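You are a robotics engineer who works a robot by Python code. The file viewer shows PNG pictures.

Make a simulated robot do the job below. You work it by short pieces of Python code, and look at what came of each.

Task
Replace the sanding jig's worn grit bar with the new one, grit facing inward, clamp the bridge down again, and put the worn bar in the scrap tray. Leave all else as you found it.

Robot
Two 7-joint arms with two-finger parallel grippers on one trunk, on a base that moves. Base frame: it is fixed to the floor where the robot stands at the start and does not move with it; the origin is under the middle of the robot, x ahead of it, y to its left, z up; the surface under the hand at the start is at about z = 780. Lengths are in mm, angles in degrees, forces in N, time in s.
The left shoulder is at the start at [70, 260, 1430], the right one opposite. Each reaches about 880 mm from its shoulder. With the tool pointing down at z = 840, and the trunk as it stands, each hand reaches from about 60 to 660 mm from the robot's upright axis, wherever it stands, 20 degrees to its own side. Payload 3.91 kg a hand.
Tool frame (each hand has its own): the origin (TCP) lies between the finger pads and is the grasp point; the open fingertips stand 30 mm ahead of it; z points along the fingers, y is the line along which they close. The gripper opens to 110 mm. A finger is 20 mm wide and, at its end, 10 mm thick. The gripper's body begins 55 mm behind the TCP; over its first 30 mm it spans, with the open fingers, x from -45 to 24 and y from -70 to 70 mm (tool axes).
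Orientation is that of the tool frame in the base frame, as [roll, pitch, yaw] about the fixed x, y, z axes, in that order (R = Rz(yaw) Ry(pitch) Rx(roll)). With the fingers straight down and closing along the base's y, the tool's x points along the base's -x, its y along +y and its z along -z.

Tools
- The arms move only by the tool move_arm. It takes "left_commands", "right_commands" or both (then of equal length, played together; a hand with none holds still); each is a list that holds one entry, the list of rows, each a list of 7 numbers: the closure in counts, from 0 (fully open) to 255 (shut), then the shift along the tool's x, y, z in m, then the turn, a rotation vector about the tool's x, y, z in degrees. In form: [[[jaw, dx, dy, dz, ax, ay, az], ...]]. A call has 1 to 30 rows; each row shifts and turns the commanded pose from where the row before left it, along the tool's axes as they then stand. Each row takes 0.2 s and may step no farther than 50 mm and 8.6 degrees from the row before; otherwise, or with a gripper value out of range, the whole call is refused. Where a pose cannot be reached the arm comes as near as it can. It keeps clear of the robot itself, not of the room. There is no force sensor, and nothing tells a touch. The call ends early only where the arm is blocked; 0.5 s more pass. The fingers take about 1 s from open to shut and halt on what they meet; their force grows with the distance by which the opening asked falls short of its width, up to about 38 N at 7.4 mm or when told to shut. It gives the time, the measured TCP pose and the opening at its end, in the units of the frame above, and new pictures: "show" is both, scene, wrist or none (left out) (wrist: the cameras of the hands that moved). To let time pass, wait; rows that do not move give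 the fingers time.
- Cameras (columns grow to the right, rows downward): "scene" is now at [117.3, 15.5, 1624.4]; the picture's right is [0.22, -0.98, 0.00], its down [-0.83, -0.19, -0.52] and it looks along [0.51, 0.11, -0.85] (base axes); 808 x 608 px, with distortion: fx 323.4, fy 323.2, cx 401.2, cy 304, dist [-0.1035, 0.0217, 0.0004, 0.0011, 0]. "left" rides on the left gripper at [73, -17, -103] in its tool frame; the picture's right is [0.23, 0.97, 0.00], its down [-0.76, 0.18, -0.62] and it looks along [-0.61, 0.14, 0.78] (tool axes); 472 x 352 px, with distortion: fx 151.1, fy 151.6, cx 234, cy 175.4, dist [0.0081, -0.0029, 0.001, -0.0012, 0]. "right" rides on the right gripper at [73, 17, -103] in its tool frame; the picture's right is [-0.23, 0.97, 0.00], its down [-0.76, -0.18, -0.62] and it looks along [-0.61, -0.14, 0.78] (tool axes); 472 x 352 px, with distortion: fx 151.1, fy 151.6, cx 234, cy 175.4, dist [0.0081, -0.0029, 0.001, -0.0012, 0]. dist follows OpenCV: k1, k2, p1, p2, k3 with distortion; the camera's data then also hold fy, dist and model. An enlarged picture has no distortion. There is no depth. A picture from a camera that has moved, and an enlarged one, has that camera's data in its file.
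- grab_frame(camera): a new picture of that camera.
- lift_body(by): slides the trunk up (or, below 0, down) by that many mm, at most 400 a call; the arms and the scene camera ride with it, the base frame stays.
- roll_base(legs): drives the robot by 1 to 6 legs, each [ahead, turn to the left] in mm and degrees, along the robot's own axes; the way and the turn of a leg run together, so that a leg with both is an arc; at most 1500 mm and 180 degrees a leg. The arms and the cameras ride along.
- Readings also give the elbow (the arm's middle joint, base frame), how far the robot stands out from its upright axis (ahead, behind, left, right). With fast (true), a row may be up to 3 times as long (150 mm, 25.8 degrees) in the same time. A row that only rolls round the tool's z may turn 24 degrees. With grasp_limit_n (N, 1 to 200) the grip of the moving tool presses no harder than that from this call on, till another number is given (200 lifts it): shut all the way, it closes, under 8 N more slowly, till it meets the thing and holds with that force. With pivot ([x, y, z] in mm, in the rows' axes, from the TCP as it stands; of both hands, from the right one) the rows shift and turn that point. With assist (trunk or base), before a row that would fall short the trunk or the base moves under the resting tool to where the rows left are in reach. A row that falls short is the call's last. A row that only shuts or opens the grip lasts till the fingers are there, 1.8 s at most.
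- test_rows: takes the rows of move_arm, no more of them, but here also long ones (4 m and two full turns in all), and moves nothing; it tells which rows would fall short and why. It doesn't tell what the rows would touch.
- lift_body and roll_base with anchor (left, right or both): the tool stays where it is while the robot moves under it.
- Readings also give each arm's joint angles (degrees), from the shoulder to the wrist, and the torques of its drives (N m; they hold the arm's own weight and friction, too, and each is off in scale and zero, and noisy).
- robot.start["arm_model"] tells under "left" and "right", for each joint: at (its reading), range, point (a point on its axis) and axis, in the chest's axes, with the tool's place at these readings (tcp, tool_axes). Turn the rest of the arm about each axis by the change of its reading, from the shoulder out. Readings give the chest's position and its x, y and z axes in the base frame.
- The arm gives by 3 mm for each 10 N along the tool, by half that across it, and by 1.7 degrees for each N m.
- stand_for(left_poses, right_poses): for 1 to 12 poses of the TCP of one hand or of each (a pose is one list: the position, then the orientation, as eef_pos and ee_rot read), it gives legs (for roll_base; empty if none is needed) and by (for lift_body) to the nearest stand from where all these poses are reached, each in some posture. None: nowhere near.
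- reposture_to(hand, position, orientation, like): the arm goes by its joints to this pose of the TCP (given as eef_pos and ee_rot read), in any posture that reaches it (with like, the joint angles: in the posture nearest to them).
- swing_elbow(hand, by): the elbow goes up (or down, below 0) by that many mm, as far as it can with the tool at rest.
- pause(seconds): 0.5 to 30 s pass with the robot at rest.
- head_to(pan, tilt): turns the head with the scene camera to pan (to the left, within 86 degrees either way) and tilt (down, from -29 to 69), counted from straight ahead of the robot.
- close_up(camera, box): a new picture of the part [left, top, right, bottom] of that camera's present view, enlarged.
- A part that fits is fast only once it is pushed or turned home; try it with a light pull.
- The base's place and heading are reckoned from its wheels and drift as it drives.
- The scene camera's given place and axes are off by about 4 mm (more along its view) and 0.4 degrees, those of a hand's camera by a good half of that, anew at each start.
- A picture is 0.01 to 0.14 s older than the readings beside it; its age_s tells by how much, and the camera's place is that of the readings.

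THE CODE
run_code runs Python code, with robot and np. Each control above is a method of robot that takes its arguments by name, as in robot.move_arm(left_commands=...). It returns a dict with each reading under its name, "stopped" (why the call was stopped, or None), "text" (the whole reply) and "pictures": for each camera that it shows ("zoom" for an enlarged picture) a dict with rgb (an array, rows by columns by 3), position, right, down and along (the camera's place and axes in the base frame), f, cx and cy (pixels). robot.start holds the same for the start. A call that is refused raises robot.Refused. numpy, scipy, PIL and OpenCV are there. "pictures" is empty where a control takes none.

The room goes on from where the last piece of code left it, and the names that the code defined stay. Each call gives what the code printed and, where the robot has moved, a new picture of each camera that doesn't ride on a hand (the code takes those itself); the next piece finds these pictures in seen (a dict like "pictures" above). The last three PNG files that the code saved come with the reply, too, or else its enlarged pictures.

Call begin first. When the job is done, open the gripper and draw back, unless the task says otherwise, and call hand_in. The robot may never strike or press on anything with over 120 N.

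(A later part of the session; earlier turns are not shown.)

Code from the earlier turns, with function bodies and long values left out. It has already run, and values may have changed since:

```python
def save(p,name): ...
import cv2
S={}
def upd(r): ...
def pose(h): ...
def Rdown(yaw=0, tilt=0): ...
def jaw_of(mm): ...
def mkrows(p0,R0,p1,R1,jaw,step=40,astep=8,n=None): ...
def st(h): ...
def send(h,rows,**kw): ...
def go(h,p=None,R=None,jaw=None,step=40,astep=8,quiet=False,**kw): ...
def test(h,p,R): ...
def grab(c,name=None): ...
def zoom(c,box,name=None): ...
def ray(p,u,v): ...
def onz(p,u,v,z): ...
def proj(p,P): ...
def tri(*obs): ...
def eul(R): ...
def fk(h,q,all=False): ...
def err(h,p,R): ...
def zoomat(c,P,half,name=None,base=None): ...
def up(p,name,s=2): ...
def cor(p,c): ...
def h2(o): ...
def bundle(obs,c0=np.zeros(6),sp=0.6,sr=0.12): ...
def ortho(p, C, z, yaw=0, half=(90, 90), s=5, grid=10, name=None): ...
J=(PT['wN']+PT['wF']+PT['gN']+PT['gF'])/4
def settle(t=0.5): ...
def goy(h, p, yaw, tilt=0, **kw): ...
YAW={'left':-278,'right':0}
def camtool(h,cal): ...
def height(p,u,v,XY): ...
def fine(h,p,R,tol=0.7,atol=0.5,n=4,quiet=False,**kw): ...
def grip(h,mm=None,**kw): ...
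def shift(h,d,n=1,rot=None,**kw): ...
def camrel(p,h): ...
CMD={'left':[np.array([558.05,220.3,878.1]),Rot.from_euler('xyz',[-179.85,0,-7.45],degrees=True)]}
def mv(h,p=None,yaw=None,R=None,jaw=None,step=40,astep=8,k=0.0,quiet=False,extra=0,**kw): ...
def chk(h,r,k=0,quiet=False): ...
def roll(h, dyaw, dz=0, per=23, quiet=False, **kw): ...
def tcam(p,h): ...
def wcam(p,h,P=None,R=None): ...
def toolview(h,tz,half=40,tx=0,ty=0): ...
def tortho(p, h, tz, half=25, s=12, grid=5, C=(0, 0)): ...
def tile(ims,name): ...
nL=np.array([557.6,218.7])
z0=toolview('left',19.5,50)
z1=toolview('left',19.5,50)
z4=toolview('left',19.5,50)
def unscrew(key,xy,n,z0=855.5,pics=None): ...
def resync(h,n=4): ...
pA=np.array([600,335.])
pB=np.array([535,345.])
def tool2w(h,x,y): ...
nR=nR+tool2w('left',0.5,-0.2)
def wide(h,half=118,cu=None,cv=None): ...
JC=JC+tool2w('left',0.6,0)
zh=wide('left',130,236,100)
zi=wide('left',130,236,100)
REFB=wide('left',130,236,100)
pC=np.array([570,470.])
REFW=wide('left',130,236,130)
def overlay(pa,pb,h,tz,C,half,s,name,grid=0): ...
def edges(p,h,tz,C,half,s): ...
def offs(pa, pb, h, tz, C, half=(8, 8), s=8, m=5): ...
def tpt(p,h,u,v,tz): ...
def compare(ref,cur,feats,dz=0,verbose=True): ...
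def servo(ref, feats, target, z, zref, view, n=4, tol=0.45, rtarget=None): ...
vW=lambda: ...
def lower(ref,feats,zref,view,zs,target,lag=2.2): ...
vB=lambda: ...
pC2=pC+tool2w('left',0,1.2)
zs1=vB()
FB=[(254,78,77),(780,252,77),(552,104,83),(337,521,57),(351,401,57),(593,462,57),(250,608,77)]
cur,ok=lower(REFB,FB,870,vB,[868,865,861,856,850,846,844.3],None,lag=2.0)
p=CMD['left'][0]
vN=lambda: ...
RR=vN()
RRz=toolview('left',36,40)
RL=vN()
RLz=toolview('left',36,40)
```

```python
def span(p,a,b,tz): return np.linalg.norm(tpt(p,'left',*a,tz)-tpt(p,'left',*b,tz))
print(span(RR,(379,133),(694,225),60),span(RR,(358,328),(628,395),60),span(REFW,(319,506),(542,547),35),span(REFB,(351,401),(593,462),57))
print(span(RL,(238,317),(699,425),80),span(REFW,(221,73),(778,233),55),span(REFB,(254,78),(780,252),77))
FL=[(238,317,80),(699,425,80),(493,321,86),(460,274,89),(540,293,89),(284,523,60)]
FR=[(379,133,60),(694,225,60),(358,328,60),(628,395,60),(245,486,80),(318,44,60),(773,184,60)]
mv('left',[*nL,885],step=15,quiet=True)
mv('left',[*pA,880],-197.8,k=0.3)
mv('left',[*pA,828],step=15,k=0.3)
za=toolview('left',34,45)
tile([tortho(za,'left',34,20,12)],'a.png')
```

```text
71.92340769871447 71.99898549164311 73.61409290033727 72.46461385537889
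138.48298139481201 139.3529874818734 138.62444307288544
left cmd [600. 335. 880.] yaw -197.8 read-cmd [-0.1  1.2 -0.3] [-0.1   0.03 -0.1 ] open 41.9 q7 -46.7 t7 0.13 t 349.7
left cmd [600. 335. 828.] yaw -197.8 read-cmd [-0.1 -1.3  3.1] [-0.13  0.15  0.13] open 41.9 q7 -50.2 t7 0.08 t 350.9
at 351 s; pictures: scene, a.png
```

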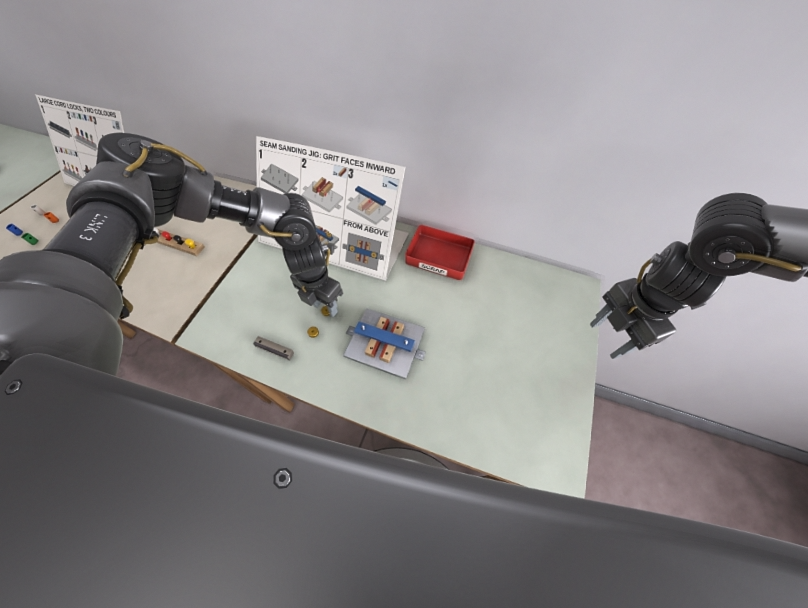

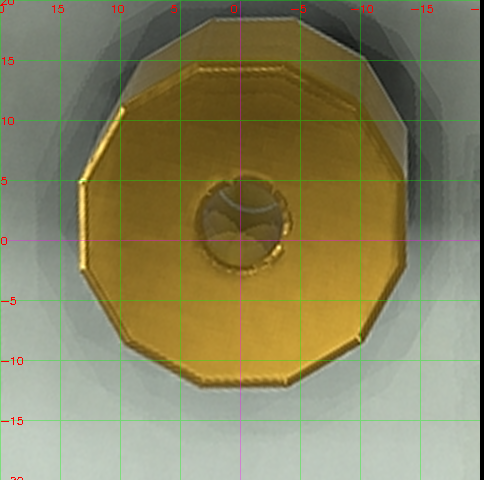

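```python
pA2=pA+tool2w('left',0.4,-0.4)
mv('left',[*pA2,812.6],step=4)
print(grip('left'))
mv('left',[*pA2,825],step=4)
zb=toolview('left',19.5,45)
mv('left',[*pA2,890],step=15)
mv('left',[*nL,888],-97.8,k=0.3)
mv('left',[*nL,875],step=5,extra=1)
cur=vN();up(cur,'b.png');compare(RL,cur,FL,3,True)
zb2=toolview('left',19.5,45)
tile([tortho(z,'left',19.5,18,14,2) for z in (zb,zb2)],'a.png')
```

```text
left cmd [600.5  335.26 812.6 ] yaw -197.8 read-cmd [ 1.3   1.94 -0.2 ] [-0.12  0.01  0.09] open 41.9 q7 -52.7 t7 0.07 t 352.1
26.2
left cmd [600.5  335.26 825.  ] yaw -197.8 read-cmd [ 0.5  -0.26 -1.4 ] [-0.12  0.01  0.09] open 26.2 q7 -51.7 t7 0.02 t 354.2
left cmd [600.5  335.26 890.  ] yaw -197.8 read-cmd [-0.7   0.74  0.3 ] [-0.12  0.01  0.09] open 26.2 q7 -46.7 t7 0.06 t 355.6
left cmd [557.6 218.7 888. ] yaw -97.8 read-cmd [-0.2 -0.4 -2.4] [ 0.18 -0.13 -0.1 ] open 26.2 q7 71.6 t7 0.01 t 358.6
left cmd [557.6 218.7 875. ] yaw -97.8 read-cmd [ 0.9  0.5 -2. ] [ 0.24 -0.   -0.37] open 26.2 q7 70.0 t7 0.06 t 359.5
   [ 25.43 -69.02  80.  ] [-1.5  0. ] 0.93
   [27.02 69.46 80.  ] [-0.25  1.  ] 0.9
   [39.5   0.63 86.  ] [-0.75  0.38] 0.9
   [ 48.34 -11.16  89.  ] [-0.88  0.12] 0.85
   [48.96 12.04 89.  ] [-0.62  0.38] 0.9
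   [-24.56 -49.55  60.  ] [-1.62  0.5 ] 0.87
scene shift in tool frame [-0.55  0.58  1.73] rot deg -0.48 maxres 0.09 n 6
at 360 s; pictures: scene, b.png, a.png
```

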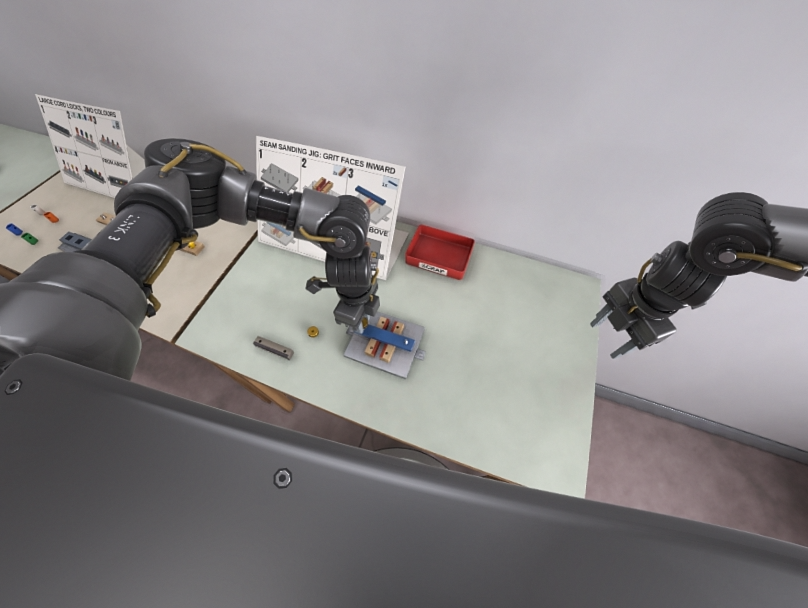

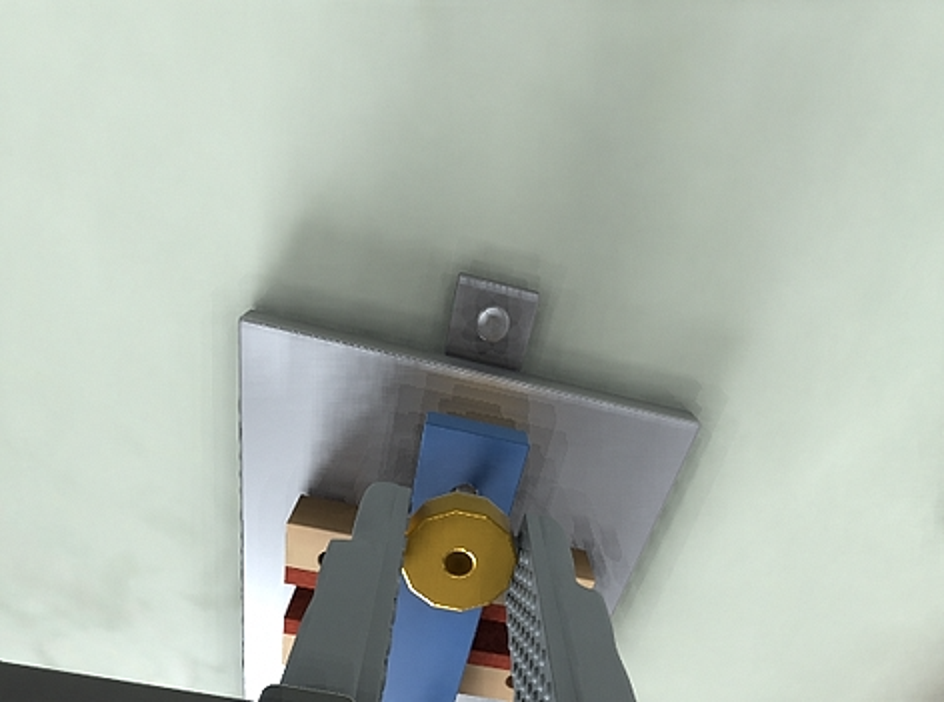

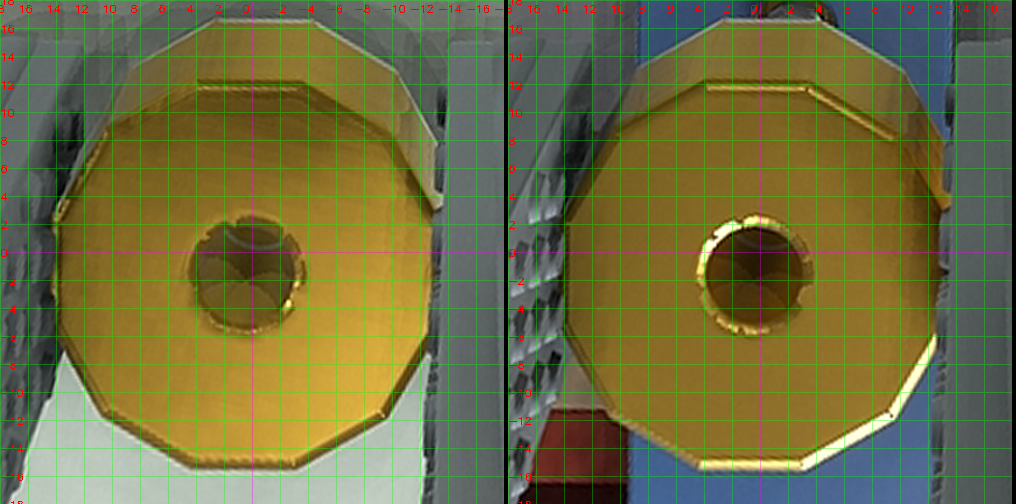

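```python
cur,x,r=servo(RL,FL,(-0.8,-0.7),871,873.3,vN,6,tol=0.5)
cur,ok=lower(RL,FL,873.3,vN,[868.5,866,863,860.5,859],None,lag=2.0)
zb3=toolview('left',19.5,45)
tile([tortho(z,'left',19.5,18,14,2) for z in (zb2,zb3)],'a.png')
```

```text
scene shift in tool frame [-0.55  0.56  1.79] rot deg -0.43 maxres 0.11 n 6
scene shift in tool frame [ 0.55 -0.32 -1.55] rot deg -0.41 maxres 0.08 n 6
scene shift in tool frame [-0.75 -1.18 -1.76] rot deg -0.41 maxres 0.05 n 6
scene shift in tool frame [-1.21 -1.35 -4.4 ] rot deg -0.45 maxres 0.06 n 6
  z 868.5 lag 0.4 [21.15, 0.19, 8.33, -0.87, 0.14, -0.58, 0.02]
scene shift in tool frame [-1.28 -0.86 -6.73] rot deg -0.43 maxres 0.09 n 6
  z 866 lag 0.57 [21.59, 2.19, 7.8, -0.41, -0.37, -0.47, -0.01]
scene shift in tool frame [-1.3  -0.37 -9.74] rot deg -0.45 maxres 0.11 n 6
  z 863 lag 0.56 [21.54, 1.83, 6.97, -1.05, -0.88, -0.55, 0.12]
scene shift in tool frame [ -1.31  -0.49 -12.14] rot deg -0.48 maxres 0.17 n 6
  z 860.5 lag 0.66 [20.88, 1.85, 7.01, -0.95, -0.88, -0.43, 0.01]
scene shift in tool frame [ -0.83  -0.58 -14.32] rot deg -0.45 maxres 0.1 n 6
  z 859 lag -0.02 [21.96, 2.26, 7.25, -0.79, -0.46, -0.34, 0.09]
at 365 s; pictures: scene, a.png
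```

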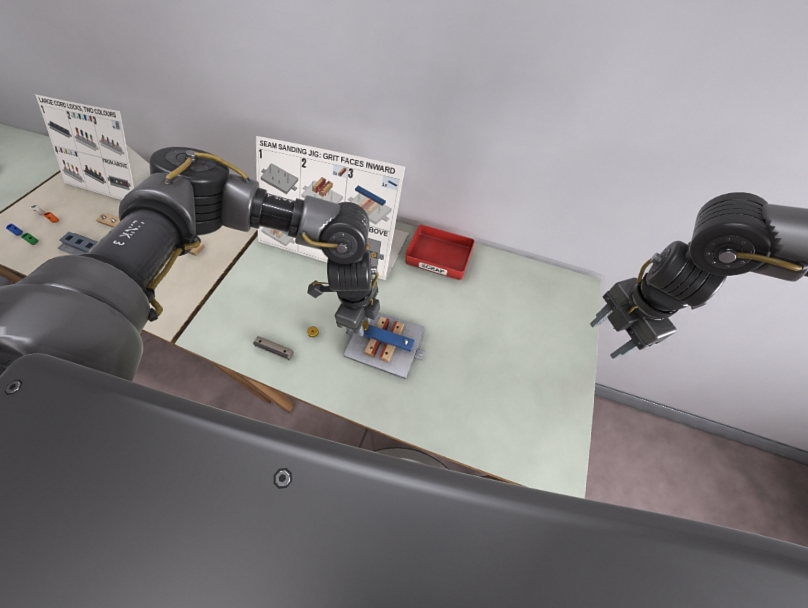

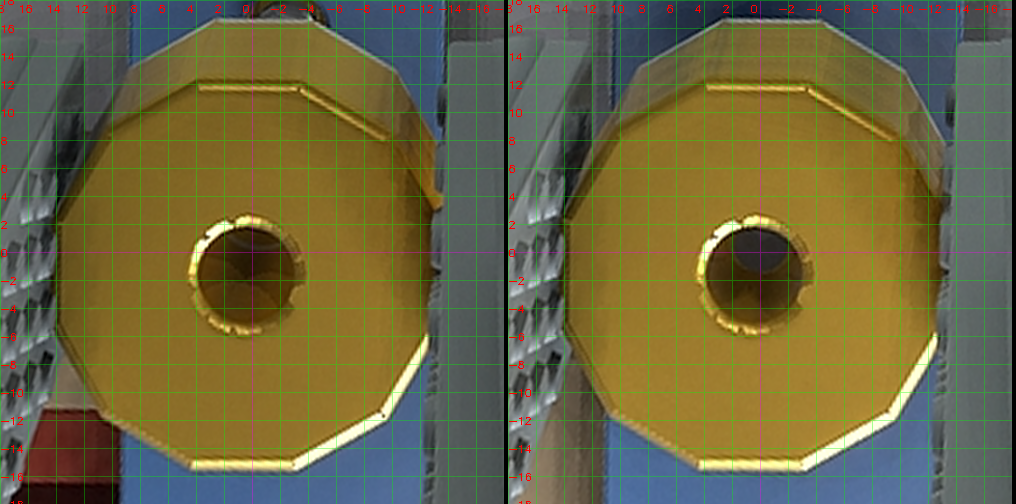

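```python
def nutpos(p):
    # nut top centre in the tool frame against the centred picture z0, from its outline
    im=ortho(tcam(p,'left'),(0,0),19.5,0,(22,22),9,0).astype(int)
    m=((im[...,0]-im[...,2]>45)&(im[...,1]-im[...,2]>22)&(im[...,2]<0.5*im[...,0]+10)).astype('u1')
    m=cv2.morphologyEx(m,cv2.MORPH_OPEN,np.ones((5,5)));m=cv2.morphologyEx(m,cv2.MORPH_CLOSE,np.ones((9,9)))
    n,l,stt,_=cv2.connectedComponentsWithStats(m);i=1+stt[1:,4].argmax();x,y,w,h,_=stt[i]
    return np.array([22-(y+h/2)/9,22-(x+w/2)/9,h/9,w/9])
print(nutpos(z0),nutpos(z4))
grip('left',42)
roll('left',60)
zc=toolview('left',19.5,50);print(nutpos(zc))
tile([tortho(z,'left',19.5,18,14,2) for z in (z0,zc)],'a.png')
```

```text
[ 1.44 -0.39 31.11 27.67] [ 0.83 -0.33 30.56 27.56]
left cmd [559.08 219.79 859.  ] yaw -37.8 read-cmd [-0.78  1.21  0.1 ] [-0.1  -0.18  0.13] open 42.4 q7 127.0 t7 0.12 t 367.0
[ 0.5  -1.5  31.44 27.67]
at 367 s; pictures: scene, a.png
```

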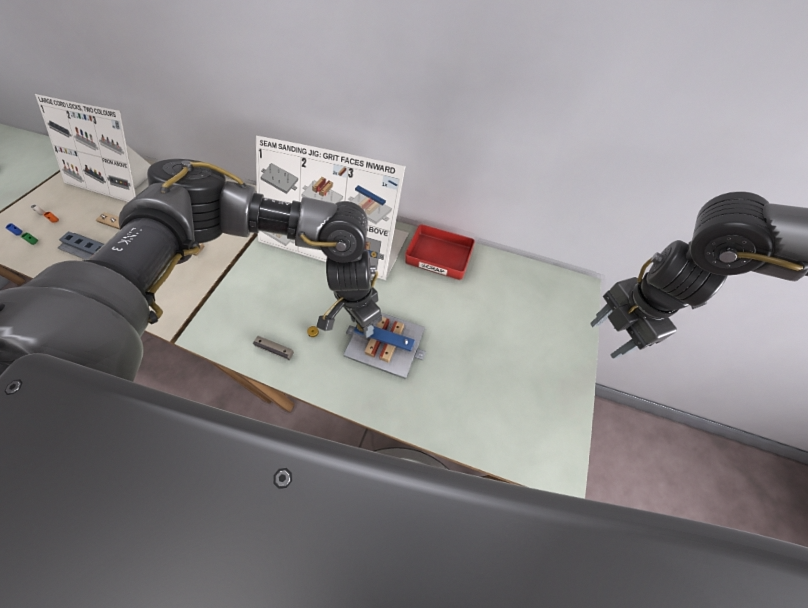

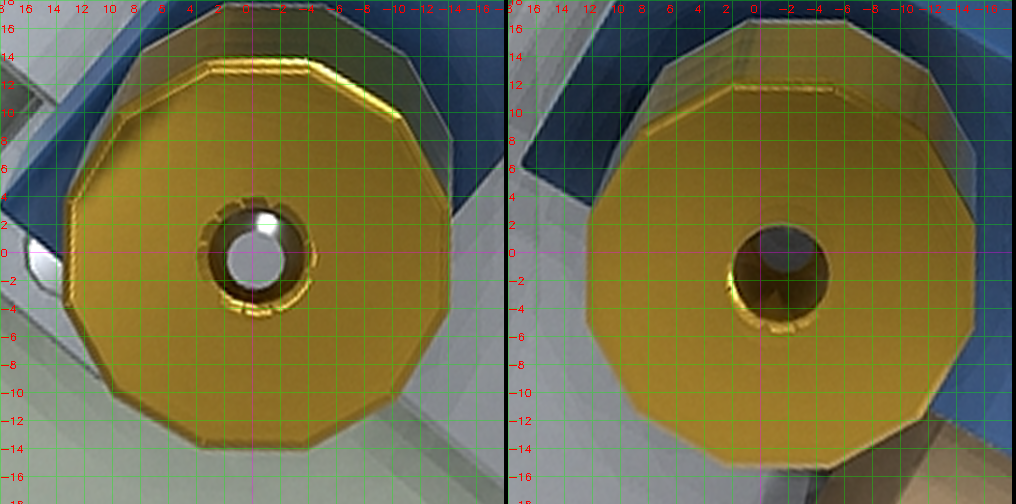

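```python
def centre(z,n=3,tol=0.6):
    for i in range(n):
        p=toolview('left',19.5,50);m=nutpos(p);d=m[:2]-[1.6,0.15]
        ok=abs(m[2]-31.2)<1.2 and abs(m[3]-27.6)<1.0
        if not ok: print('odd outline',m);break
        if np.linalg.norm(d)<tol and abs(CMD['left'][0][2]-z)<0.01: break
        mv('left',[*(CMD['left'][0][:2]+tool2w('left',*(0.8*d))),z],step=2,quiet=True)
    print('  centre',m,CMD['left'][0]);return p
TURN={'L':0,'R':0}
def screw(key,total,chunk,press=0,lim=0.3,per=15):
    done=0;log=[];tight=False
    while done<total-1e-6:
        roll('left',-chunk,dz=-chunk/360-(press if done==0 else 0),per=per,quiet=True);done+=chunk;TURN[key]+=chunk
        t=S['left_joint torques'][6];a=-err('left',*CMD['left'])[1][2];log.append((TURN[key],t,round(float(a),1),S['left_opening']))
        if abs(t-0.07)>lim or abs(a)>1.5: tight=True;break
    print(key,log);return tight
p1=centre(859)
print(grip('left'))
t=screw('L',270,45,press=0.8)
p2=toolview('left',19.5,50)
grip('left',42);roll('left',-37.8-YAW['left'])
p3=centre(858.4)
tile([tortho(z,'left',19.5,18,11,2) for z in (p1,p2,p3)],'a.png')
```

```text
centre [ 1.94  0.22 31.22 27.56] [558.27 217.47 859.  ]
26.0
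L [(45, 0.01, -0.2, 26.0), (90, 0.1, 0.0, 26.0), (135, 0.08, -0.1, 26.0), (180, -0.02, 0.0, 26.0), (225, 0.0, -0.4, 26.0), (270, 0.1, -0.3, 26.0)]
left cmd [558.27 217.47 857.45] yaw -37.8 read-cmd [-1.17  1.03 -0.75] [ 0.18 -0.15  0.03] open 42.2 q7 126.9 t7 0.0 t 378.8
  centre [ 1.94 -0.72 31.22 27.44] [557.88 217.88 858.4 ]
at 380 s; pictures: scene, a.png
```

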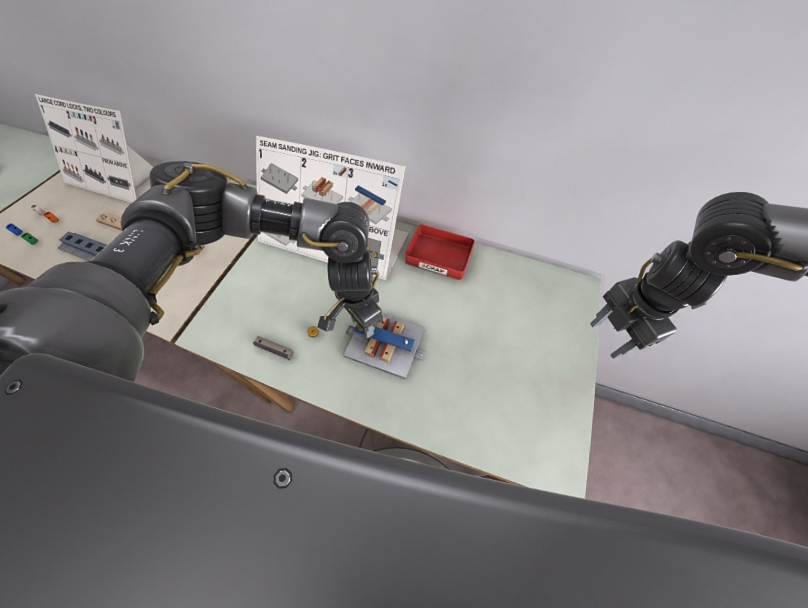

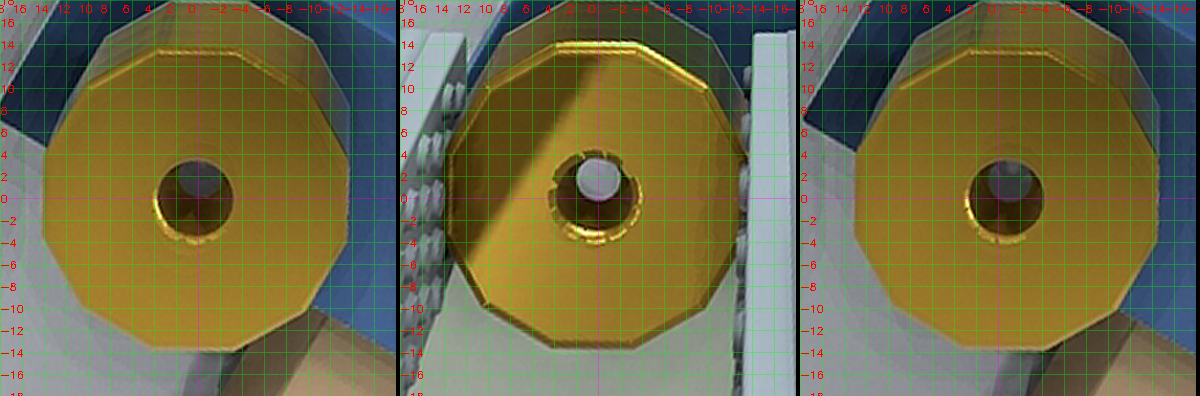

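```python
ps=[]
for i in range(3):
    print(grip('left'))
    t=screw('L',270,45 if i<2 else 30,press=0.2)
    ps.append(toolview('left',19.5,50))
    if t: break
    grip('left',42);roll('left',-37.8-YAW['left'],quiet=True)
    centre(859.1-TURN['L']/360,n=2,tol=0.9)
tile([tortho(z,'left',19.5,18,11,2) for z in ps],'a.png')
```

```text
26.4
L [(315, 0.0, 0.0, 26.4), (360, 0.01, -0.3, 26.4), (405, 0.1, 0.0, 26.4), (450, 0.02, -0.1, 26.4), (495, 0.0, -0.2, 26.4), (540, 0.04, -0.4, 26.4)]
  centre [ 2.67  0.   30.67 27.11] [556.31 218.06 857.6 ]
26.0
L [(585, 0.03, -0.2, 26.0), (630, 0.04, -0.1, 26.0), (675, 0.08, 0.0, 26.0), (720, 0.06, -0.4, 26.0), (765, 0.04, -0.1, 26.0), (810, 0.09, 0.1, 26.0)]
  centre [ 1.28  0.39 31.   27.22] [556.67 218.25 856.85]
26.3
left cmd [556.67 218.25 856.57] yaw -67.8 read-cmd [2.43 2.75 2.43] [ 0.47 -0.18  0.13] open 26.3 q7 97.9 t7 0.05 t 404.3
left cmd [556.67 218.25 856.32] yaw -157.8 read-cmd [3.53 0.85 2.18] [-0.01 -0.59  0.03] open 26.3 q7 11.4 t7 -0.03 t 406.7
left cmd [556.67 218.25 856.15] yaw -217.8 read-cmd [ 3.73 -1.75  1.95] [-0.27 -0.56 -0.07] open 26.3 q7 -47.0 t7 0.16 t 408.2
L [(840, 0.05, 0.1, 26.3), (870, 0.01, -0.3, 26.3), (900, 0.02, 0.0, 26.3), (930, -0.03, 0.0, 26.3), (960, 0.1, 0.0, 26.3), (990, 0.16, -0.1, 26.3), (1020, 0.09, 0.0, 26.3), (1050, -0.01, -0.1, 26.3), (1080, 0.15, -0.4, 26.3)]
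  centre [ 2.28  0.61 30.78 27.  ] [556.43 218.68 856.1 ]
at 414 s; pictures: scene, a.png
```

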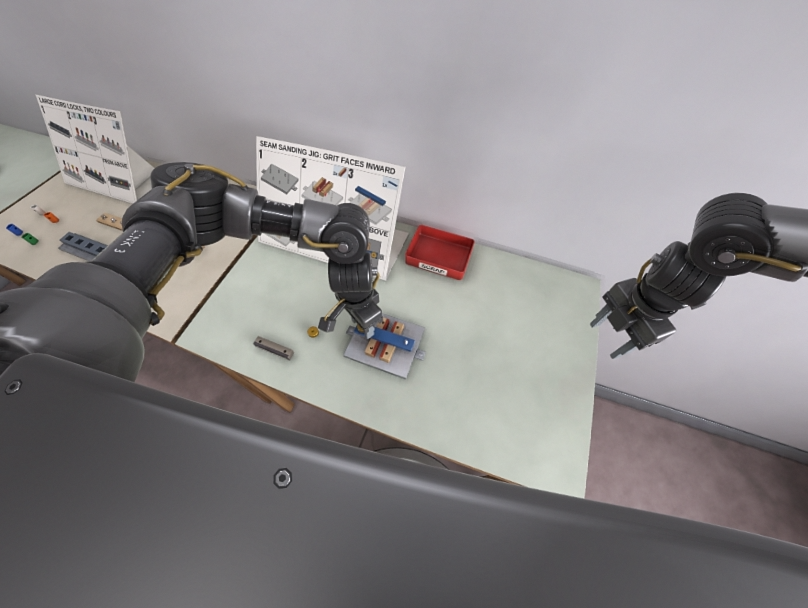

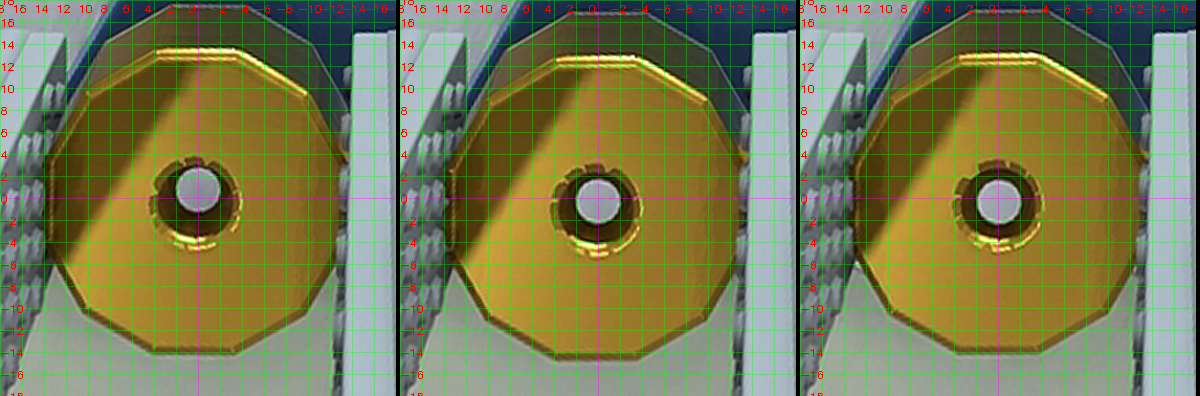

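```python
resync('left',4)
centre(855.7,n=3,tol=0.7)
print(grip('left'))
t=screw('L',270,10,lim=0.33,per=5)
print(t,S['left_joint torques'],YAW['left'])
p2=toolview('left',19.5,50)
tile([tortho(z,'left',19.5,18,14,2) for z in (z1,p2)],'a.png')
```

```text
resync [0.47 0.49 1.55] [ 0.12 -0.23  0.03] sd [0.31 0.36 0.62]
  centre [ 1.72  0.83 31.22 27.44] [557.48 219.14 855.7 ]
26.1
L [(1090, 0.05, -0.2, 26.1), (1100, 0.04, -0.1, 26.1), (1110, 0.02, -0.1, 26.1), (1120, 0.02, -0.1, 26.1), (1130, 0.01, 0.1, 26.1), (1140, 0.05, -0.2, 26.1), (1150, 0.01, -0.1, 26.1), (1160, 0.02, -0.1, 26.1), (1170, 0.03, 0.1, 26.1), (1180, 0.03, 0.1, 26.1), (1190, 0.01, -0.0, 26.1), (1200, 0.03, -0.3, 26.1), (1210, 0.15, -0.0, 26.1), (1220, -0.03, 0.2, 26.1), (1230, 0.12, -0.2, 26.1), (1240, 0.04, -0.2, 26.1), (1250, 0.04, -0.1, 26.1), (1260, 0.03, -0.1, 26.1), (1270, 0.04, -0.2, 26.1), (1280, 0.01, -0.0, 26.1), (1290, -0.01, -0.1, 26.1), (1300, -0.06, 0.2, 26.1), (1310, -0.01, 0.1, 26.1), (1320, -0.08, 0.2, 26.1), (1330, -0.04, -0.1, 26.1), (1340, -0.04, 0.2, 26.1), (1350, -0.1, 0.3, 26.1)]
False [21.46, 0.55, 5.37, 0.08, -1.34, 0.87, -0.1] -307.8
at 437 s; pictures: scene, a.png
```

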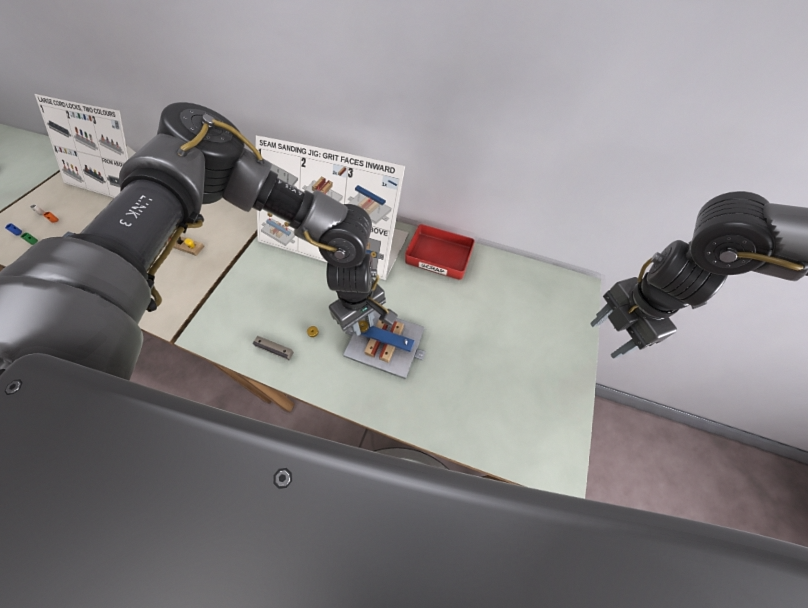

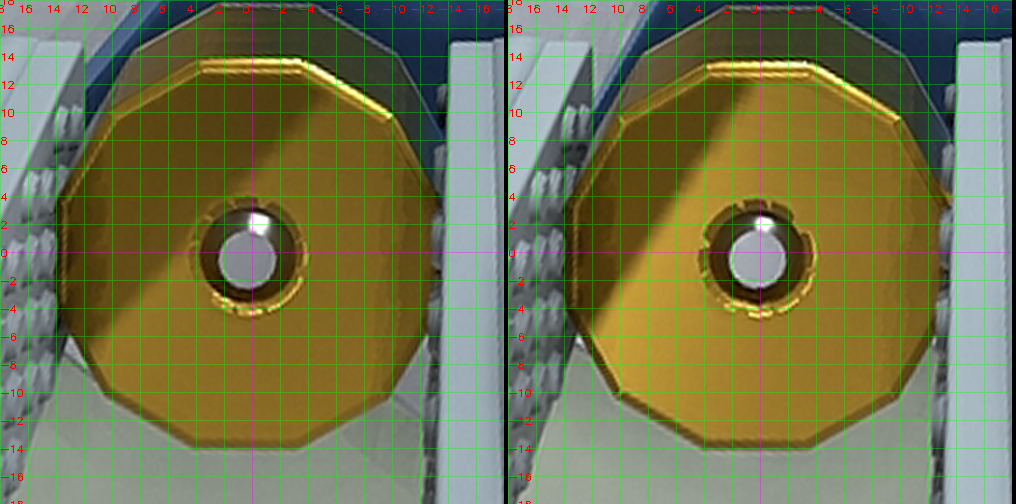

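```python
grip('left',42)
nL2=CMD['left'][0][:2].copy()
mv('left',[*nL2,885],step=10)
mv('left',[*pB,880],-197.8,k=0.3)
mv('left',[*pB,830],step=15,k=0.3)
resync('left',4)
mv('left',[*pB,820],step=5)
mv('left',[*pB,813.3],step=3)
p=centre(813.3)
print(grip('left'))
pp=CMD['left'][0][:2]
mv('left',[*pp,825],step=4)
zb=toolview('left',19.5,45)
mv('left',[*pp,895],step=15)
mv('left',[*nR,892],-97.8,k=0.3)
mv('left',[*nR,876],step=5,extra=1)
cur=vN();up(cur,'b.png');compare(RR,cur,FR,3,True)
tile([tortho(z,'left',19.5,18,14,2) for z in (p,zb)],'a.png')
```

```text
left cmd [557.48 219.14 885.  ] yaw -307.8 read-cmd [ 0.62 -0.44  4.2 ] [-0.22  0.04  0.1 ] open 42.1 q7 -133.7 t7 0.08 t 439.6
left cmd [535. 345. 880.] yaw -197.8 read-cmd [0.3 1.1 0.6] [ 0.19 -0.06  0.  ] open 42.1 q7 -41.8 t7 0.04 t 442.9
left cmd [535. 345. 830.] yaw -197.8 read-cmd [-1.1 -0.5  0.3] [-0.15  0.05 -0.3 ] open 42.1 q7 -47.1 t7 0.11 t 444.1
resync [-1.32  0.62 -0.42] [-0.11 -0.04 -0.11] sd [0.78 0.27 0.53]
left cmd [535. 345. 820.] yaw -197.8 read-cmd [ 1.1 -1.9  1. ] [-0.03 -0.02 -0.  ] open 42.1 q7 -47.9 t7 0.0 t 447.1
left cmd [535.  345.  813.3] yaw -197.8 read-cmd [-0.4 -0.3  1.1] [0.09 0.05 0.  ] open 42.1 q7 -48.8 t7 0.11 t 447.9
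  centre [ 1.39  0.28 31.22 27.44] [536.04 347.44 813.3 ]
26.0
left cmd [536.04 347.44 825.  ] yaw -197.8 read-cmd [ 0.76 -0.54  0.2 ] [-0.    0.08 -0.  ] open 26.0 q7 -48.1 t7 0.03 t 451.1
left cmd [536.04 347.44 895.  ] yaw -197.8 read-cmd [ 2.36 -1.04  1.3 ] [-0.    0.08 -0.  ] open 26.0 q7 -41.4 t7 0.04 t 452.6
left cmd [543.14 110.79 892.  ] yaw -97.8 read-cmd [ 0.96 -0.39  2.3 ] [ 0.23  0.17 -0.2 ] open 26.0 q7 83.7 t7 0.01 t 455.8
left cmd [543.14 110.79 876.  ] yaw -97.8 read-cmd [ 2.46 -1.19 -0.1 ] [0.06 0.13 0.36] open 26.0 q7 82.1 t7 0.09 t 457.3
   [ 73.28 -34.26  60.  ] [ 2. -2.] 0.96
   [73.62 37.66 60.  ] [ 1.88 -1.88] 0.96
   [ 34.97 -34.04  60.  ] [ 2.   -2.12] 0.93
   [35.14 37.96 60.  ] [ 1.75 -2.  ] 0.97
   [-25.68 -66.84  80.  ] [ 2.38 -2.12] 0.9
   [ 83.89 -47.84  60.  ] [-0.62 -4.62] 0.85
   [84.41 51.06 60.  ] [ 1.88 -1.75] 0.96
scene shift in tool frame [ 1.68 -2.11  2.78] rot deg -0.29 maxres 2.07 n 7
at 457 s; pictures: scene, b.png, a.png
```

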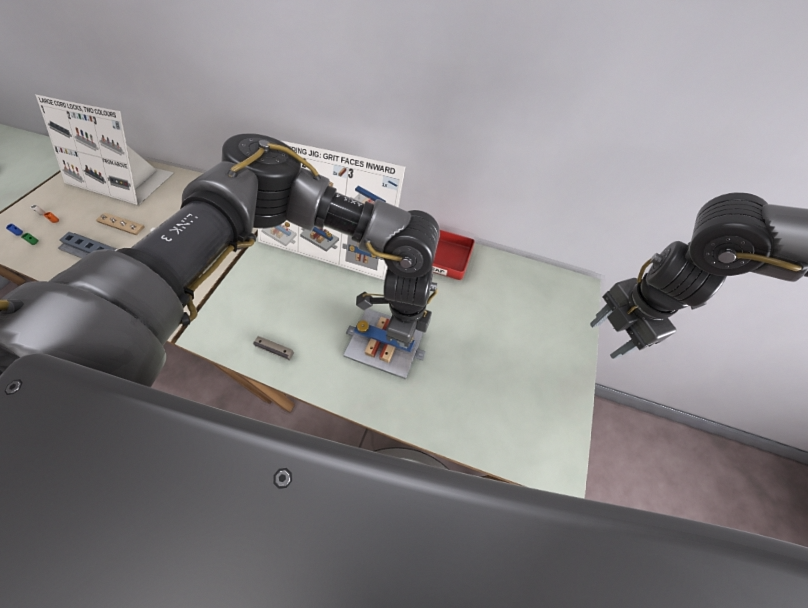

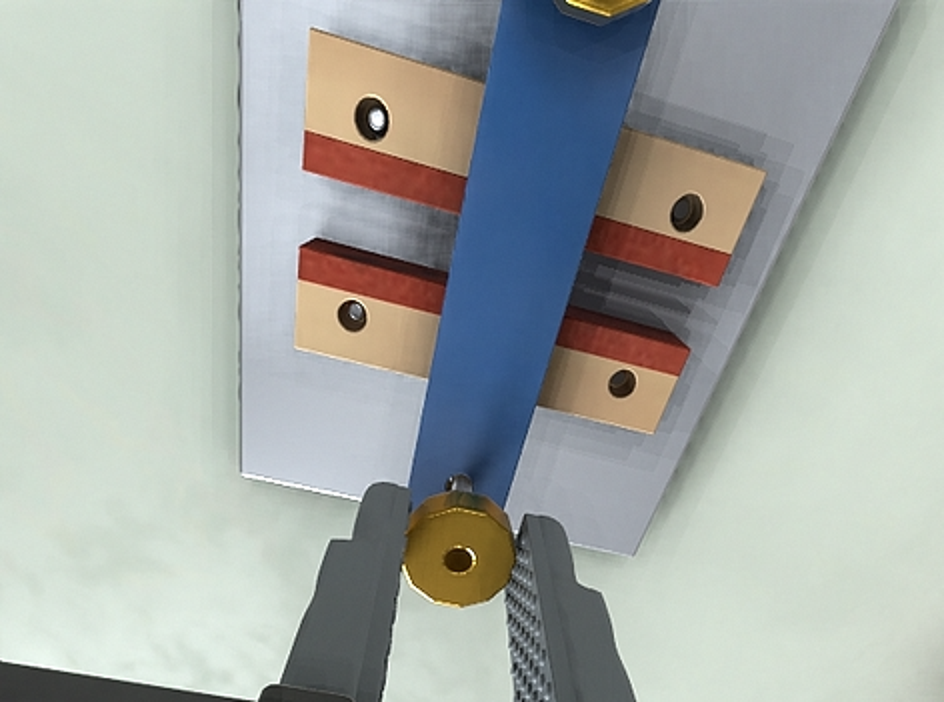

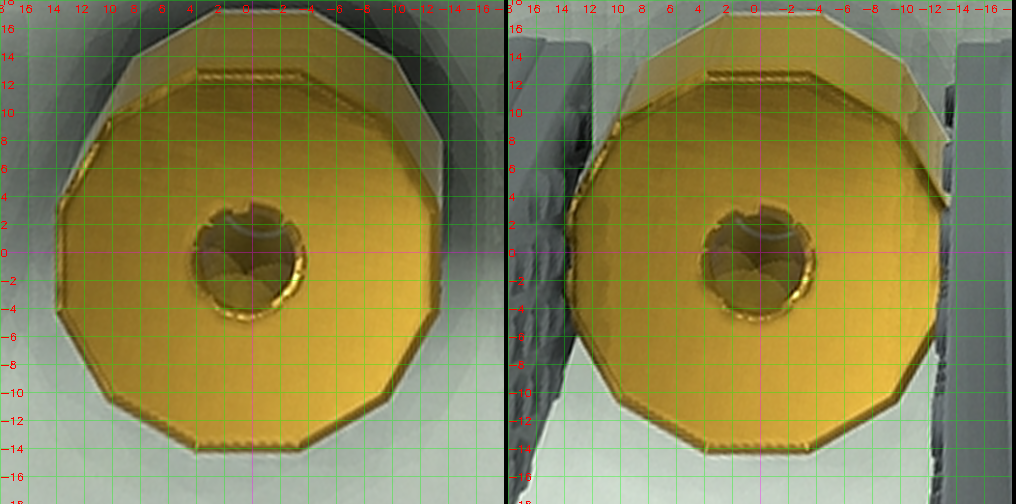

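```python
FR=[f for i,f in enumerate(FR) if i!=5]
cur,x,r=servo(RR,FR,(0.1,-2.6),871.3,873.2,vN,6,tol=0.5)
cur,ok=lower(RR,FR,873.2,vN,[868.5,866,863,860.5,859.2],None,lag=2.0)
zb3=toolview('left',19.5,45)
tile([tortho(z,'left',19.5,18,14,2) for z in (zb,zb3)],'a.png')
```

```text
scene shift in tool frame [ 1.99 -2.16  2.94] rot deg 0.21 maxres 0.18 n 6
scene shift in tool frame [ 1.05 -3.07 -2.01] rot deg 0.29 maxres 0.17 n 6
scene shift in tool frame [ 0.42 -3.23 -1.99] rot deg 0.28 maxres 0.18 n 6
scene shift in tool frame [ 0.71 -2.17 -1.54] rot deg 0.26 maxres 0.2 n 6
scene shift in tool frame [ 0.03 -2.06 -0.82] rot deg 0.28 maxres 0.18 n 6
scene shift in tool frame [-1.32 -2.83 -1.  ] rot deg 0.26 maxres 0.14 n 6
scene shift in tool frame [ 0.57 -2.07 -4.51] rot deg 0.26 maxres 0.17 n 6
  z 868.5 lag 0.19 [21.93, -1.47, 8.28, -0.21, -0.01, -0.12, 0.13]
scene shift in tool frame [ 0.52 -2.26 -5.99] rot deg 0.22 maxres 0.16 n 6
  z 866 lag 1.21 [21.41, -2.02, 8.58, -0.69, 0.2, -0.17, 0.0]
scene shift in tool frame [ 0.52 -2.47 -9.12] rot deg 0.26 maxres 0.19 n 6
  z 863 lag 1.08 [21.46, -1.76, 8.66, -0.76, 0.23, -0.15, 0.03]
scene shift in tool frame [  0.18  -2.52 -12.31] rot deg 0.26 maxres 0.18 n 6
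  z 860.5 lag 0.39 [21.98, -2.36, 8.81, -0.59, 0.25, -0.28, 0.07]
scene shift in tool frame [  0.28  -2.16 -12.5 ] rot deg 0.26 maxres 0.16 n 6
  z 859.2 lag 1.5 [21.15, -2.52, 8.57, -0.16, 0.22, -0.01, 0.08]
at 465 s; pictures: scene, a.png
```

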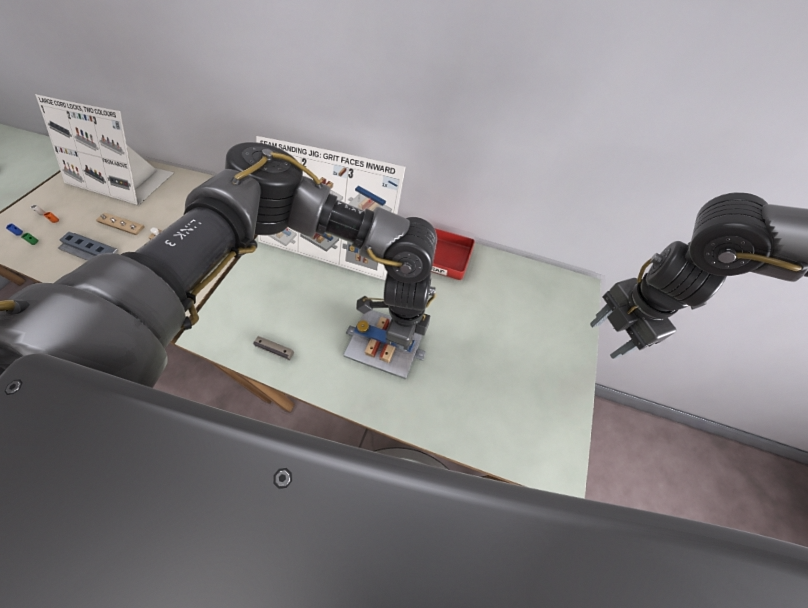

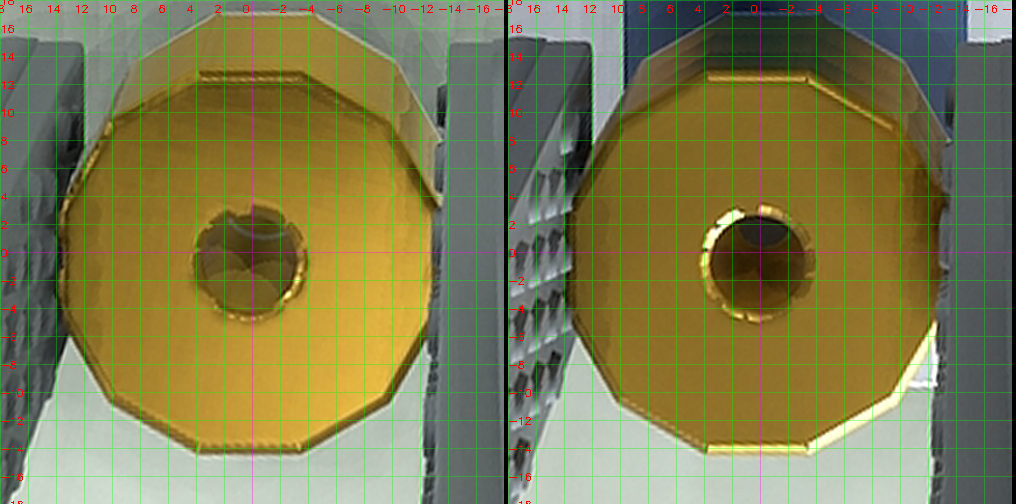

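```python
cur,ok=lower(RR,FR,873.2,vN,[857.9],None,lag=2.5)
grip('left',42)
roll('left',60)
resync('left',2)
p1=centre(858.8)
print(grip('left'))
t=screw('R',270,45,press=0.8)
p2=toolview('left',19.5,50)
grip('left',42);roll('left',-37.8-YAW['left'])
p3=centre(858.1,n=2,tol=0.9)
tile([tortho(z,'left',19.5,18,11,2) for z in (p1,p2,p3)],'a.png')
```

```text
scene shift in tool frame [ -0.06  -2.29 -13.45] rot deg 0.24 maxres 0.18 n 6
  z 857.9 lag 1.85 [19.76, -1.03, 8.16, -1.02, 0.52, -0.21, 0.02]
left cmd [543.46 112.6  857.9 ] yaw -37.8 read-cmd [ 1.24  0.   -0.2 ] [-0.1   0.23  0.06] open 42.2 q7 138.0 t7 0.13 t 467.5
resync [ 0.94 -0.7   0.85] [0.04 0.25 0.26] sd [0.2  0.1  0.55]
  centre [ 1.28 -0.17 31.22 27.44] [544.43 111.44 858.8 ]
26.4
R [(45, 0.03, -0.0, 26.4), (90, 0.03, -0.0, 26.4), (135, 0.07, -0.1, 26.4), (180, 0.04, -0.0, 26.4), (225, 0.0, 0.2, 26.4), (270, 0.04, -0.2, 26.4)]
left cmd [544.42 111.45 857.25] yaw -37.8 read-cmd [ 0.98 -0.45  1.25] [ 0.05 -0.42 -0.  ] open 42.2 q7 138.6 t7 0.02 t 479.7
  centre [ 1.67 -0.28 31.11 27.22] [543.88 111.77 858.1 ]
at 480 s; pictures: scene, a.png
```

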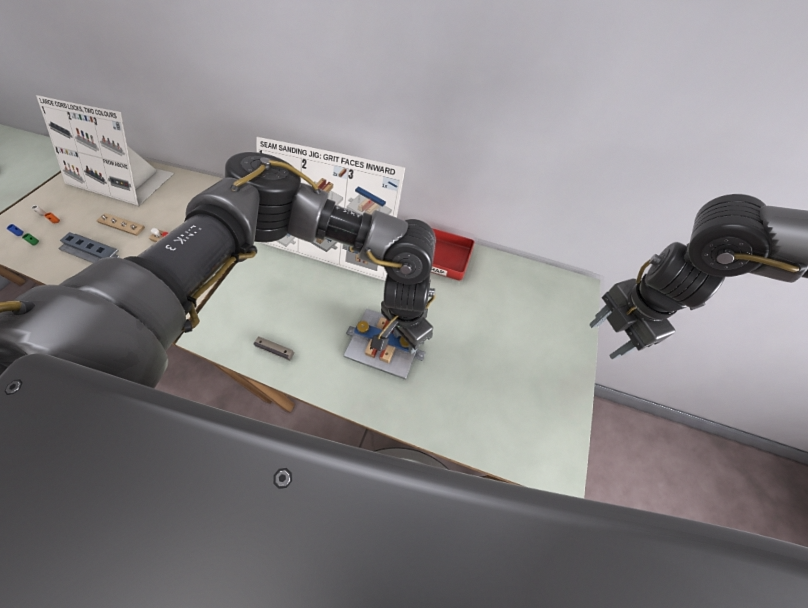

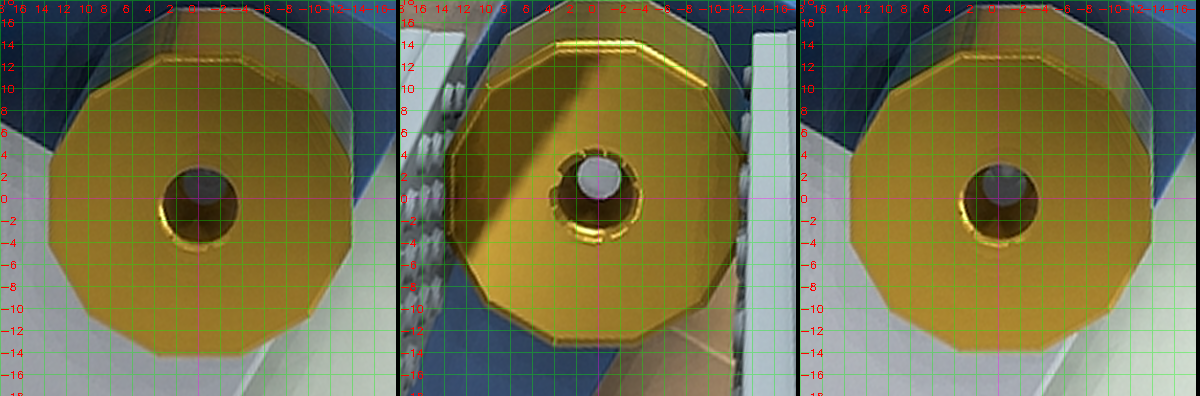

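```python
ps=[];t=False
for i in range(3):
    print(grip('left'))
    t=screw('R',270,90 if i<2 else 45,press=0.2)
    ps.append(toolview('left',19.5,50))
    if t: break
    grip('left',42);roll('left',-37.8-YAW['left'],quiet=True)
    resync('left',2)
    centre(858.7-TURN['R']/360,n=2,tol=0.9)
if not t:
    print(grip('left'))
    t=screw('R',270,15,lim=0.3,per=7.5)
    print(t,S['left_joint torques'],YAW['left'])
    ps.append(toolview('left',19.5,50))
tile([tortho(z,'left',19.5,18,11,2) for z in ps[-3:]],'a.png')
```

```text
26.2
R [(360, 0.04, -0.5, 26.2), (450, 0.08, -0.2, 26.2), (540, 0.02, -0.2, 26.2)]
resync [-0.57 -0.72  1.75] [-0.15 -0.2  -0.05] sd [0.   0.15 0.  ]
  centre [ 0.83  0.   31.44 27.56] [543.13 111.42 857.2 ]
26.1
R [(630, 0.04, -0.2, 26.1), (720, -0.02, -0.0, 26.1), (810, 0.03, -0.2, 26.1)]
resync [ 1.12  2.68 -0.9 ] [ 0.02 -0.14  0.2 ] sd [0.45 0.4  0.25]
  centre [ 2.06  0.67 31.22 27.56] [544.29 112.41 856.45]
26.2
R [(855, 0.0, -0.3, 26.2), (900, 0.11, -0.4, 26.2), (945, 0.01, -0.5, 26.2), (990, 0.05, -0.2, 26.2), (1035, 0.11, -0.1, 26.2), (1080, 0.08, -0.3, 26.2)]
resync [-0.49 -1.91  1.15] [ 0.1   0.05 -0.3 ] sd [0.7  0.2  0.05]
  centre [ 1.78  0.22 31.33 27.56] [543.19 111.83 855.7 ]
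26.1
R [(1095, 0.04, 0.1, 26.1), (1110, 0.04, 0.0, 26.1), (1125, 0.04, 0.2, 26.1), (1140, 0.02, 0.0, 26.1), (1155, 0.0, -0.1, 26.1), (1170, 0.02, 0.2, 26.1), (1185, 0.0, 0.3, 26.1), (1200, 0.02, 0.1, 26.1), (1215, 0.02, 0.2, 26.1), (1230, 0.03, 0.3, 26.1), (1245, 0.04, 0.0, 26.1), (1260, 0.07, 0.4, 26.1), (1275, -0.01, 0.1, 26.1), (1290, 0.03, 0.4, 26.1), (1305, -0.01, 0.2, 26.1), (1320, -0.06, 0.6, 26.1), (1335, -0.03, 0.3, 26.1), (1350, -0.05, 0.5, 26.1)]
False [21.47, 0.18, 6.82, -0.5, -0.67, 0.57, -0.05] -307.8
at 529 s; pictures: scene, a.png
```

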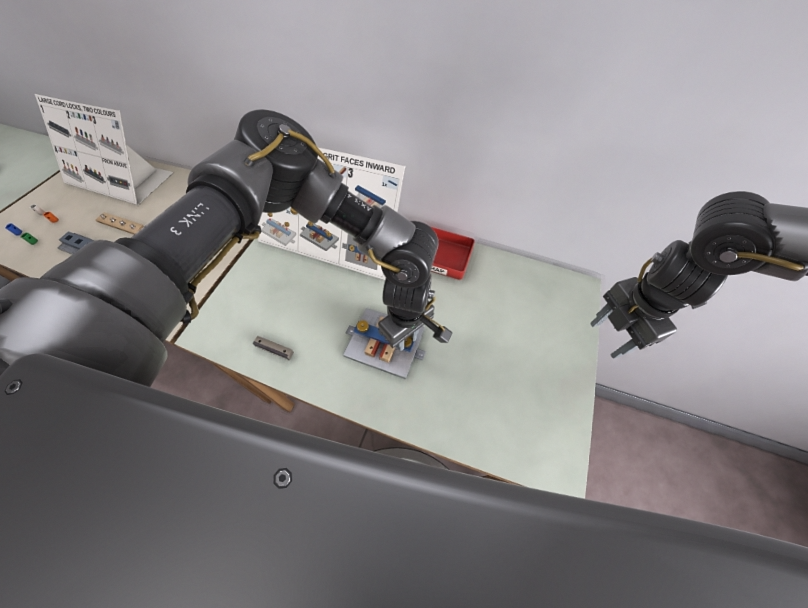

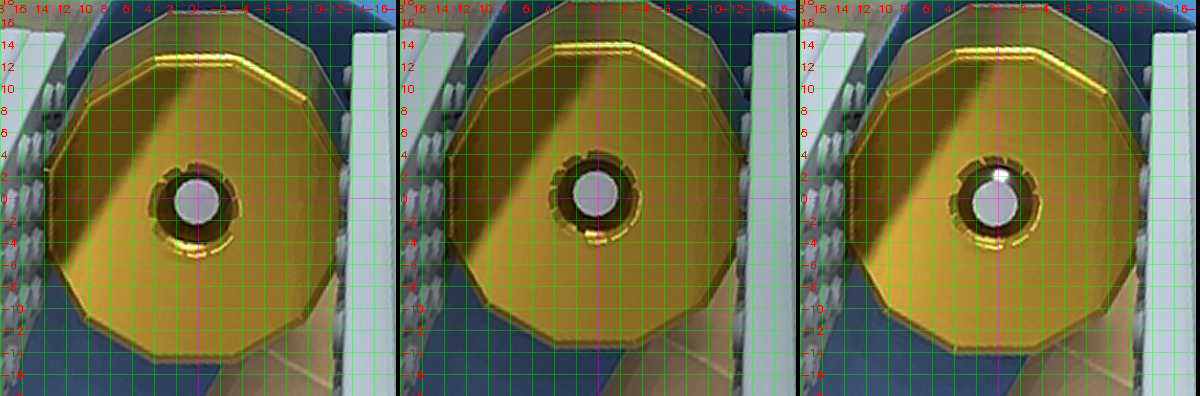

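```python
grip('left',42);roll('left',-97.8-YAW['left'],quiet=True)
resync('left',2)
centre(855.3,n=3,tol=0.7)
print(grip('left'))
t=screw('R',180,5,lim=0.4,per=5)
print(t,S['left_joint torques'],YAW['left'])
p2=toolview('left',19.5,50)
tile([tortho(z,'left',19.5,18,14,2) for z in (z1,p2)],'a.png')
```

```text
resync [-0.54  0.97  0.3 ] [-0.17  0.    0.  ] sd [0.05 0.   0.75]
odd outline [-0.39  1.17 27.   27.22]
  centre [-0.39  1.17 27.   27.22] [542.65 112.8  855.25]
26.3
R [(1355, -0.04, 0.5, 26.3), (1360, -0.15, 0.7, 26.3), (1365, -0.13, 0.8, 26.3), (1370, -0.13, 0.6, 26.3), (1375, -0.14, 0.6, 26.3), (1380, -0.11, 0.7, 26.3), (1385, -0.21, 0.7, 26.3), (1390, -0.21, 0.8, 26.3), (1395, -0.17, 0.3, 26.3), (1400, -0.21, 0.6, 26.3), (1405, -0.19, 0.7, 26.3), (1410, -0.29, 1.0, 26.3), (1415, -0.22, 0.8, 26.3), (1420, -0.22, 0.8, 26.3), (1425, -0.25, 0.6, 26.3), (1430, -0.29, 0.6, 26.3), (1435, -0.24, 0.7, 26.3), (1440, -0.25, 0.8, 26.3), (1445, -0.27, 1.0, 26.3), (1450, -0.34, 1.1, 26.3)]
True [20.48, -1.36, 6.57, 0.9, -0.63, 1.22, -0.34] -197.8
at 545 s; pictures: scene, a.png
```

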